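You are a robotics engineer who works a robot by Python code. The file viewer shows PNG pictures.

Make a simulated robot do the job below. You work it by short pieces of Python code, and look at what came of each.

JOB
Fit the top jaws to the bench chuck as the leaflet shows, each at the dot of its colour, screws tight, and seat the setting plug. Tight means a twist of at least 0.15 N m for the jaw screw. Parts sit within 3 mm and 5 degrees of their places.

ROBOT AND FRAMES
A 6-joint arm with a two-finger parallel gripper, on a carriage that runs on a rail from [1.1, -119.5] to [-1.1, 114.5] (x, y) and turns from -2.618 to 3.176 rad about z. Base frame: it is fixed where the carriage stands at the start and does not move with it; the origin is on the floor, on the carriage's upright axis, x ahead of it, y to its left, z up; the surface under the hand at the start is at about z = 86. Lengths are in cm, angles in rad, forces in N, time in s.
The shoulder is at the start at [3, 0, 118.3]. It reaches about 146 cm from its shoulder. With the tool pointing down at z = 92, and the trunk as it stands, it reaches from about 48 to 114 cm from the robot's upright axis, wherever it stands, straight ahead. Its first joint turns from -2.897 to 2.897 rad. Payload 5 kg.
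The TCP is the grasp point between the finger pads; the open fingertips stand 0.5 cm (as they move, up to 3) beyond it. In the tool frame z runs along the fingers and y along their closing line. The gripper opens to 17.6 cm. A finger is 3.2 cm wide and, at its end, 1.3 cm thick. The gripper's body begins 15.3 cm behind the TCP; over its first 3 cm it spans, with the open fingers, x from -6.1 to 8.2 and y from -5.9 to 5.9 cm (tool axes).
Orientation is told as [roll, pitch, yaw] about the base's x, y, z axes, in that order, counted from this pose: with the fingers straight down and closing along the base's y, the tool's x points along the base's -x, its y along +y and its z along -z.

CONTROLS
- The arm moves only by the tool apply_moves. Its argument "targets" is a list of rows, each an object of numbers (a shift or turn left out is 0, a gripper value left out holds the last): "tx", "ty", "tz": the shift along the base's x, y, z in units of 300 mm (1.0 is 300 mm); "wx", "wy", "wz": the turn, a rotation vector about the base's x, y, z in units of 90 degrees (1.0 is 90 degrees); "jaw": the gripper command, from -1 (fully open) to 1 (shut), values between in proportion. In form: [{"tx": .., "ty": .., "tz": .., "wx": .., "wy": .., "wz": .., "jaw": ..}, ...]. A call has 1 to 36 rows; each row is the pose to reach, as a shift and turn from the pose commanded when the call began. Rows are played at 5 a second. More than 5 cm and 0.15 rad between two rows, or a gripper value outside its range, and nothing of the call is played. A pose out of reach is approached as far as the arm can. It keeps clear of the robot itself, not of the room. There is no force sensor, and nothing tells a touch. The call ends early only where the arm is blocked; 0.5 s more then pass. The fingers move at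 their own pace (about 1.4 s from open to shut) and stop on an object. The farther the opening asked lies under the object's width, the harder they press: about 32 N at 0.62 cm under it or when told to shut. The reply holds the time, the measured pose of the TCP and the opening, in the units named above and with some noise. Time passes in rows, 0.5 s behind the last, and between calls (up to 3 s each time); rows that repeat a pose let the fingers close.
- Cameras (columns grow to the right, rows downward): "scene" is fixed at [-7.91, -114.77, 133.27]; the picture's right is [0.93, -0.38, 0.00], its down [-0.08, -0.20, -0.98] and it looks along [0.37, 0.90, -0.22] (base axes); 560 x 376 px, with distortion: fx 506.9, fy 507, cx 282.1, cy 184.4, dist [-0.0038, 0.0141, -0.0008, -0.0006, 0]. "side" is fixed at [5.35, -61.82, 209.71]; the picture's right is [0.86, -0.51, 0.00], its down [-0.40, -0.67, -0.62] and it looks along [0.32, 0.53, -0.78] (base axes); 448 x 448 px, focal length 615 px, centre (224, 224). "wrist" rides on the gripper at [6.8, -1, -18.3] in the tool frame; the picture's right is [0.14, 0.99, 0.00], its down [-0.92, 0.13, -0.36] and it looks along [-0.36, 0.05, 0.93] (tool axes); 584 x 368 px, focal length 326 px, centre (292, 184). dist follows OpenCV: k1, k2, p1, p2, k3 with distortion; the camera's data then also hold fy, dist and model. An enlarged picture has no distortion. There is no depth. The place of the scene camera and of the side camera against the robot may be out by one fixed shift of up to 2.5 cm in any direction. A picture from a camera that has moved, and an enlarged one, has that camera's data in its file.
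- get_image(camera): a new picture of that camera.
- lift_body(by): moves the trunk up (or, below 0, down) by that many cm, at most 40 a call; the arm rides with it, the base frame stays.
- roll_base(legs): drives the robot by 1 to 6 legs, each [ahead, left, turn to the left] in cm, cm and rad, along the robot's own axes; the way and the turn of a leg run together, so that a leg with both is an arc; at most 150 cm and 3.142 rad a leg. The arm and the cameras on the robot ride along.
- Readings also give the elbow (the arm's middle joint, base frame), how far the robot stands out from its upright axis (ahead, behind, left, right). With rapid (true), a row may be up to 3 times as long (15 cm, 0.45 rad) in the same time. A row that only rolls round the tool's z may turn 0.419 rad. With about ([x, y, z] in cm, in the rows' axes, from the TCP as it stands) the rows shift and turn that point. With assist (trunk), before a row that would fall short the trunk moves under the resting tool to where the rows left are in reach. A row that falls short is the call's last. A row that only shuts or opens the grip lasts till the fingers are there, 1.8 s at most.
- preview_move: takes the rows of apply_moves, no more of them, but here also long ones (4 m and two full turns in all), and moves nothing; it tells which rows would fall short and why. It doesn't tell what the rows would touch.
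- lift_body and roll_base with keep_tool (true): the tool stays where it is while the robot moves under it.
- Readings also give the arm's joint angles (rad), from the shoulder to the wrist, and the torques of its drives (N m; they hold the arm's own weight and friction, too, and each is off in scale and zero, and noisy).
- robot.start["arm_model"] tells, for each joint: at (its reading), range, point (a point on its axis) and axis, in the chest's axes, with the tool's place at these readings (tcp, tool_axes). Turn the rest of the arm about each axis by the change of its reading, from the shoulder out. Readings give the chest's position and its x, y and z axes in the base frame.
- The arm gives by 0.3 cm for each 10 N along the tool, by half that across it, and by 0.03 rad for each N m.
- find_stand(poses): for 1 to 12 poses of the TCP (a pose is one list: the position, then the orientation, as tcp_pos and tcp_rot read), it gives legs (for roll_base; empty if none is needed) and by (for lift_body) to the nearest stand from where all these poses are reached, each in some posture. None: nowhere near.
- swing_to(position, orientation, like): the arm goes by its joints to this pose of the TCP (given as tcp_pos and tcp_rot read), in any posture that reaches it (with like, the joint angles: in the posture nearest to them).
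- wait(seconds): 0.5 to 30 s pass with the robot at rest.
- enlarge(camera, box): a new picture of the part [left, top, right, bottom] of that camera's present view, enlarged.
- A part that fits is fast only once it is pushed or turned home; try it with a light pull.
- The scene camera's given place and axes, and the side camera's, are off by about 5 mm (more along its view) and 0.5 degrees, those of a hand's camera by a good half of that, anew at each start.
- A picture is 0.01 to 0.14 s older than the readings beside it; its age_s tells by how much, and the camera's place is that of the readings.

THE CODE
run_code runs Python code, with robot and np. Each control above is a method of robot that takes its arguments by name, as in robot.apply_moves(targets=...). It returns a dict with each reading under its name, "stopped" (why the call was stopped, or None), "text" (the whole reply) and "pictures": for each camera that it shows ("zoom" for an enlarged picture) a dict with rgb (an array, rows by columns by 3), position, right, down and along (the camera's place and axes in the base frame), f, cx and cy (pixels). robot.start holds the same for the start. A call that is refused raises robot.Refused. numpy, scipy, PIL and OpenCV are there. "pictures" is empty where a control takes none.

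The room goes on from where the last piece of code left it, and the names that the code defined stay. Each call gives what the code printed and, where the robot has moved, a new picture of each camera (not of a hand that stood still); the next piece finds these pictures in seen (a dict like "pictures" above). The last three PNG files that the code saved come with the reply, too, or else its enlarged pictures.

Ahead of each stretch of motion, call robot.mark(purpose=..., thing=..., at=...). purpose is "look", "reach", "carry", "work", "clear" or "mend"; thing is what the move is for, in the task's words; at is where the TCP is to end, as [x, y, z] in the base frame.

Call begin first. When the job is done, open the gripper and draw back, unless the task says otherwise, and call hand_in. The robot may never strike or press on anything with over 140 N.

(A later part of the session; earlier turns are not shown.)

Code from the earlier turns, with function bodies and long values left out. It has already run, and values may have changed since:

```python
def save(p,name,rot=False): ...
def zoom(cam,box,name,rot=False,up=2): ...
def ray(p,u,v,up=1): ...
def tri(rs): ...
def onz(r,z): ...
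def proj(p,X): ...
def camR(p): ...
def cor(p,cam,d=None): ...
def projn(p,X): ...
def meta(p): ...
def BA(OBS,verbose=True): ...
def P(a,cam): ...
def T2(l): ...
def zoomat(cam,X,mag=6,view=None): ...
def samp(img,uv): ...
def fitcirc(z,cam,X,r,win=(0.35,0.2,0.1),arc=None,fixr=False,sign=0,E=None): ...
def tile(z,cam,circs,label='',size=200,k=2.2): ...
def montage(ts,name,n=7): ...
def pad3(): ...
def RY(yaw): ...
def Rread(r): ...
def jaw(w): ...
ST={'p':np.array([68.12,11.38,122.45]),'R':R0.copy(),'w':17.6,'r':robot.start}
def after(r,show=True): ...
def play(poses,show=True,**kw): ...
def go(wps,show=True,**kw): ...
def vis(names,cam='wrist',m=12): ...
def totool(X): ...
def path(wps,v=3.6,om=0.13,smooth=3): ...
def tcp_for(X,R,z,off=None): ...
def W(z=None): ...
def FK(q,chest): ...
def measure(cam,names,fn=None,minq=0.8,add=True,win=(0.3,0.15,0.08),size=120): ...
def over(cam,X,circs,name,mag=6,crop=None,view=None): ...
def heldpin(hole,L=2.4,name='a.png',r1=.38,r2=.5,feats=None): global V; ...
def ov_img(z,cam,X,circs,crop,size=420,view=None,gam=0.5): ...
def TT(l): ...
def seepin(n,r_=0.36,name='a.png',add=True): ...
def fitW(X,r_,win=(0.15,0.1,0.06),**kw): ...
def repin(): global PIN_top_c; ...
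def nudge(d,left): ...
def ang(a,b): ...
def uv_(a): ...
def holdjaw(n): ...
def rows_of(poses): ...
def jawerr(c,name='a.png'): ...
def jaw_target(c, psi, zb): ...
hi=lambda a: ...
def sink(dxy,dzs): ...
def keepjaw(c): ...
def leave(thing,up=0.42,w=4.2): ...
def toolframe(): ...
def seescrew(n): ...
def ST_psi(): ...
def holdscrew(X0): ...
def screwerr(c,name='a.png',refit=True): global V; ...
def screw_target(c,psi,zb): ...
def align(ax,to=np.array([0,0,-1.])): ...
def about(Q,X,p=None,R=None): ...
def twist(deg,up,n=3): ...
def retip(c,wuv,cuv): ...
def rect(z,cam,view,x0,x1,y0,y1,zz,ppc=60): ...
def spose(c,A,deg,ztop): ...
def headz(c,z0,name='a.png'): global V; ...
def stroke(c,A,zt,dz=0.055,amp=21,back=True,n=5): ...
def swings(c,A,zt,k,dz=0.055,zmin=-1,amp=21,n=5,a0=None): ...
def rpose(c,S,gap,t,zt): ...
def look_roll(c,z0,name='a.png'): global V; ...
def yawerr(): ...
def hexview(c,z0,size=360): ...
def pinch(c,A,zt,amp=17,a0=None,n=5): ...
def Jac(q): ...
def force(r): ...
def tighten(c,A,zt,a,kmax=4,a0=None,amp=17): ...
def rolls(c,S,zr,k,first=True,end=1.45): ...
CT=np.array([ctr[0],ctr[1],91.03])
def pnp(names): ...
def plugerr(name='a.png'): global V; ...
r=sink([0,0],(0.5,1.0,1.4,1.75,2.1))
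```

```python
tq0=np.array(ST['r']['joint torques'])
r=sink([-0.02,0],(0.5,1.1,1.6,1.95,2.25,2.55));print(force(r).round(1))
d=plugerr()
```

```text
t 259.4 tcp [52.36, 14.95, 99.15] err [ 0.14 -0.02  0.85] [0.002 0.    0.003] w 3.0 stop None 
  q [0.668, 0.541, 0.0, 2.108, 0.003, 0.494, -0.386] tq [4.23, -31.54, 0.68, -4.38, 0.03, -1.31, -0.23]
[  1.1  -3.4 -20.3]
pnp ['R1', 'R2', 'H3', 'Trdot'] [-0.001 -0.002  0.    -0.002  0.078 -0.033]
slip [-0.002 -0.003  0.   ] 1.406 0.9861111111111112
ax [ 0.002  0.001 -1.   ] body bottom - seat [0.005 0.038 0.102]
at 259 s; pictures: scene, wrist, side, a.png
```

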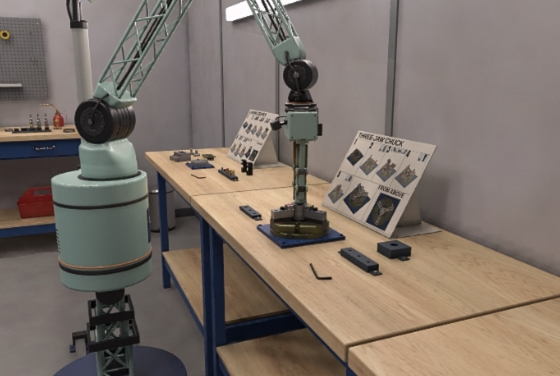

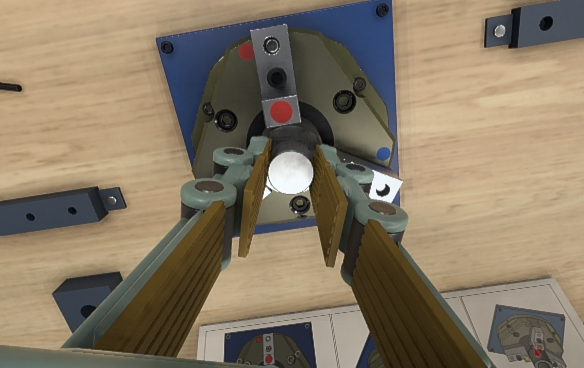

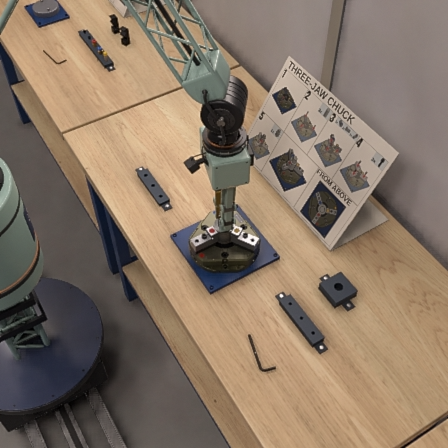

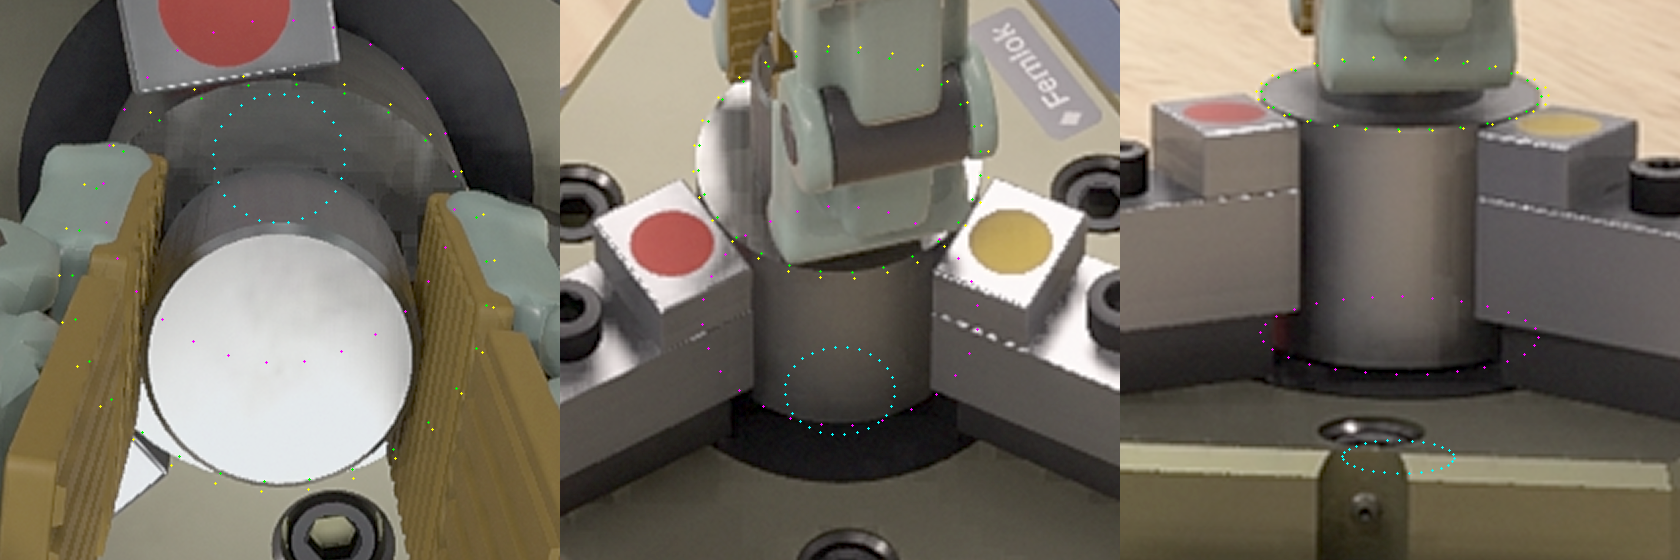

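```python
p0=ST['p']+[0,0,0.7];R=ST['R']
robot.mark(purpose='clear',thing='setting plug',at=(p0+[0,0,15]).round(1).tolist())
play([(p0,R,2.0),(p0,R,5.5)],show=False)
r=go([(p0+[0,0,5],None,None,2.0),(p0+[0,0,15],None,10)],smooth=2)
pnp(['R1','R2','R3','H1','H2','H3','rd2','yd2','bd2','Q'])
X=np.array([*CT[:2],98.13]);zs=zoomat('side',X);Y,rr,q=fitcirc(zs,'side',X,1.4,(0.2,0.1,0.05));Yw,rw,qw=fitW(X,1.4)
p=cor(zs,'side');T,e=tri([ray(p,*projn(p,Y)[0]),(W()['position'],(Yw-W()['position'])/np.linalg.norm(Yw-W()['position']))]);print('plug top',(T-CT).round(2),e)
zoom('side',[175,185,275,285],'a.png');zoom('scene',[258,188,343,245],'b.png')
u,v=projn(W(),CT+[0,0,3])[0];zoom('wrist',[int(u-130),max(int(v-85),0),int(u+130),int(v+85)],'c.png')
```

```text
t 262.3 tcp [52.29, 14.93, 114.07] err [ 0.07 -0.04  0.07] [0.    0.001 0.003] w 10.03 stop None 
  q [0.667, 0.36, 0.0, 1.998, -0.002, 0.784, -0.382] tq [3.46, -33.69, 1.31, -11.07, 0.29, -0.42, -0.26]
pnp ['R1', 'R3', 'H1', 'H2', 'H3'] [ 0.001 -0.002 -0.    -0.053 -0.007 -0.126]
plug top [0.   0.05 7.17] [0.02, 0.02]
at 262 s; pictures: scene, wrist, side, a.png, b.png, c.png
```

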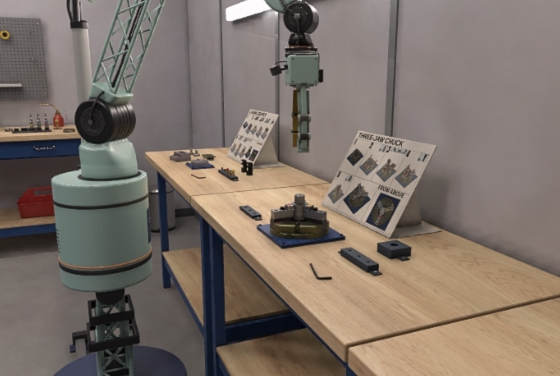

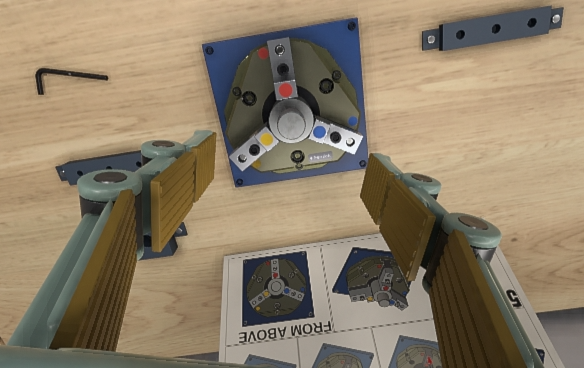

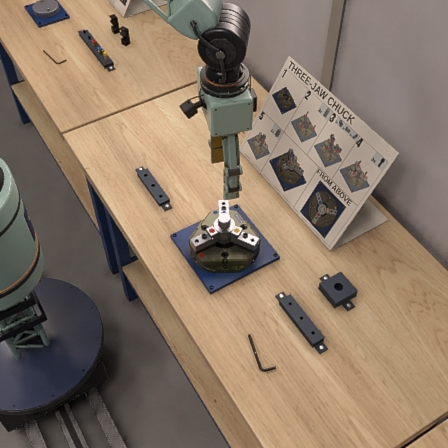

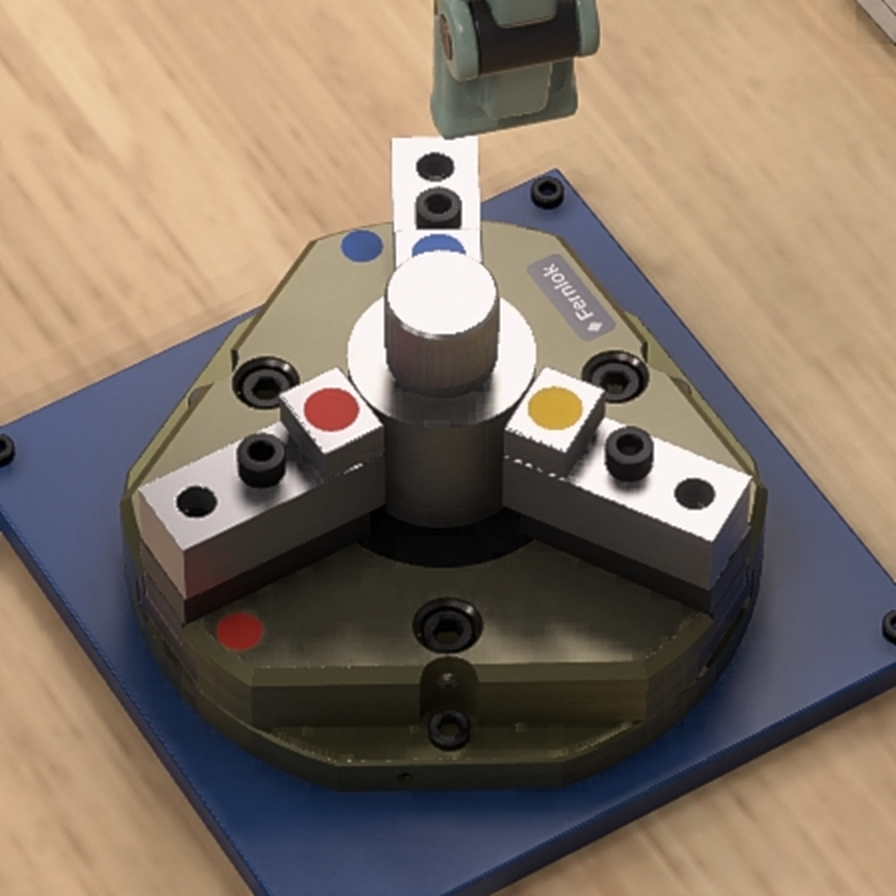

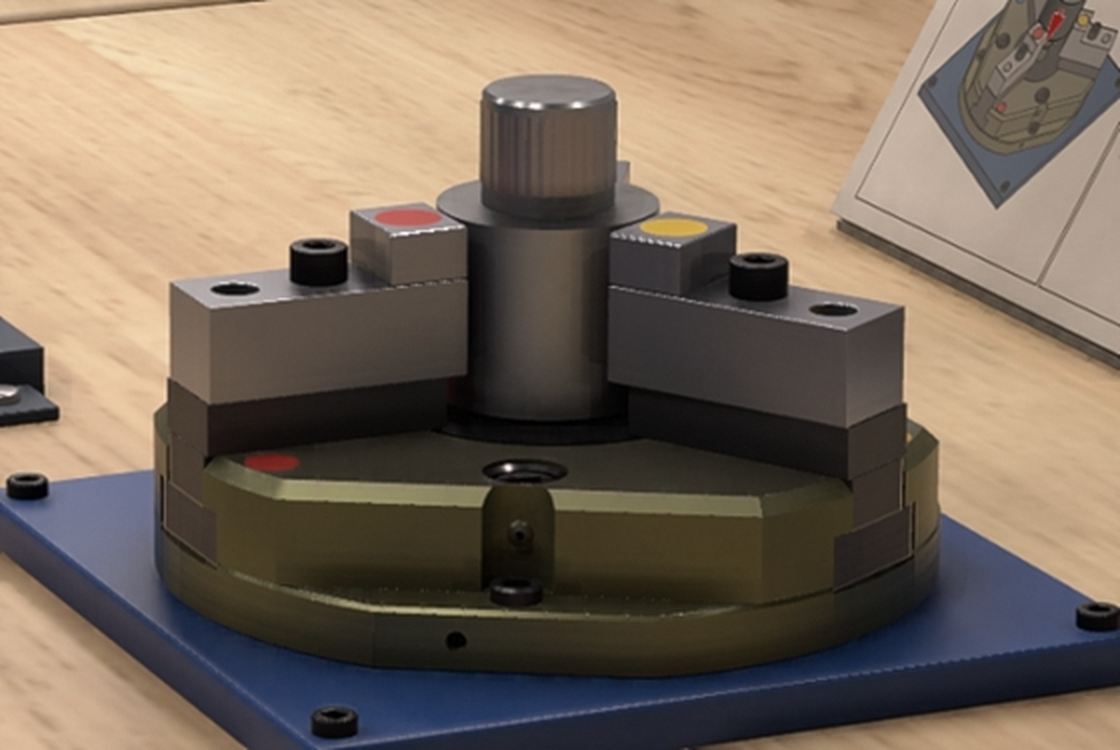

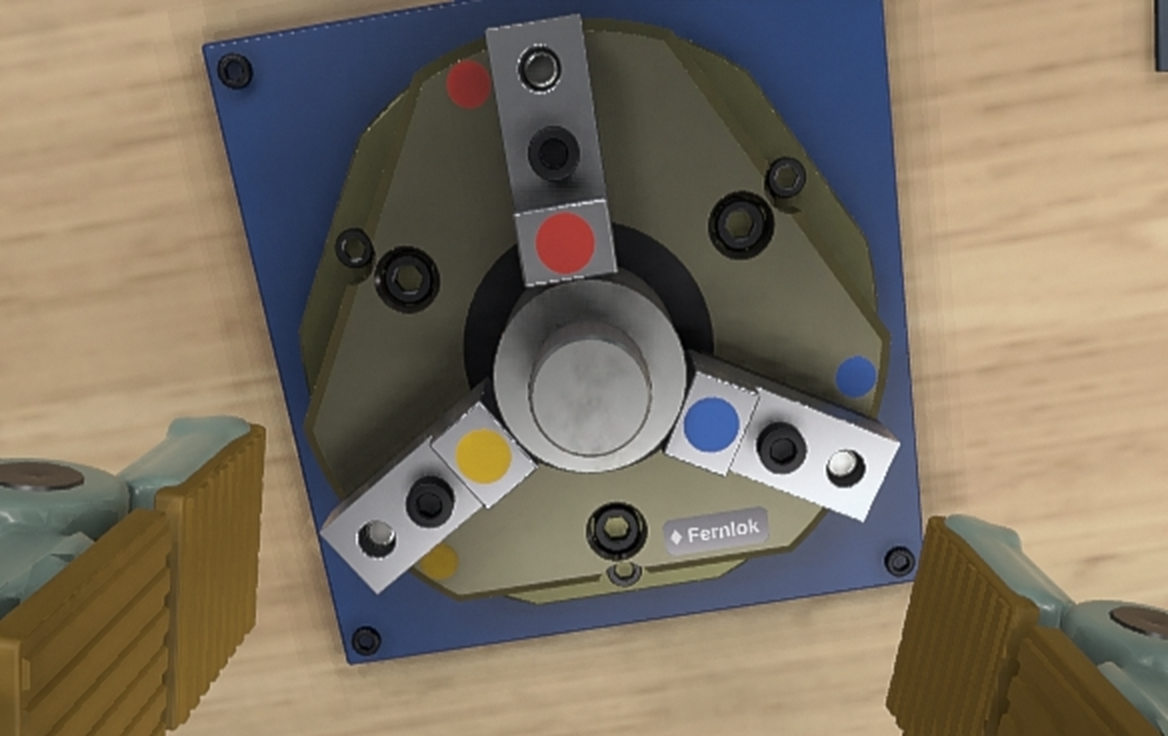

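Request:
hand_in()

```text
Handed in.
```

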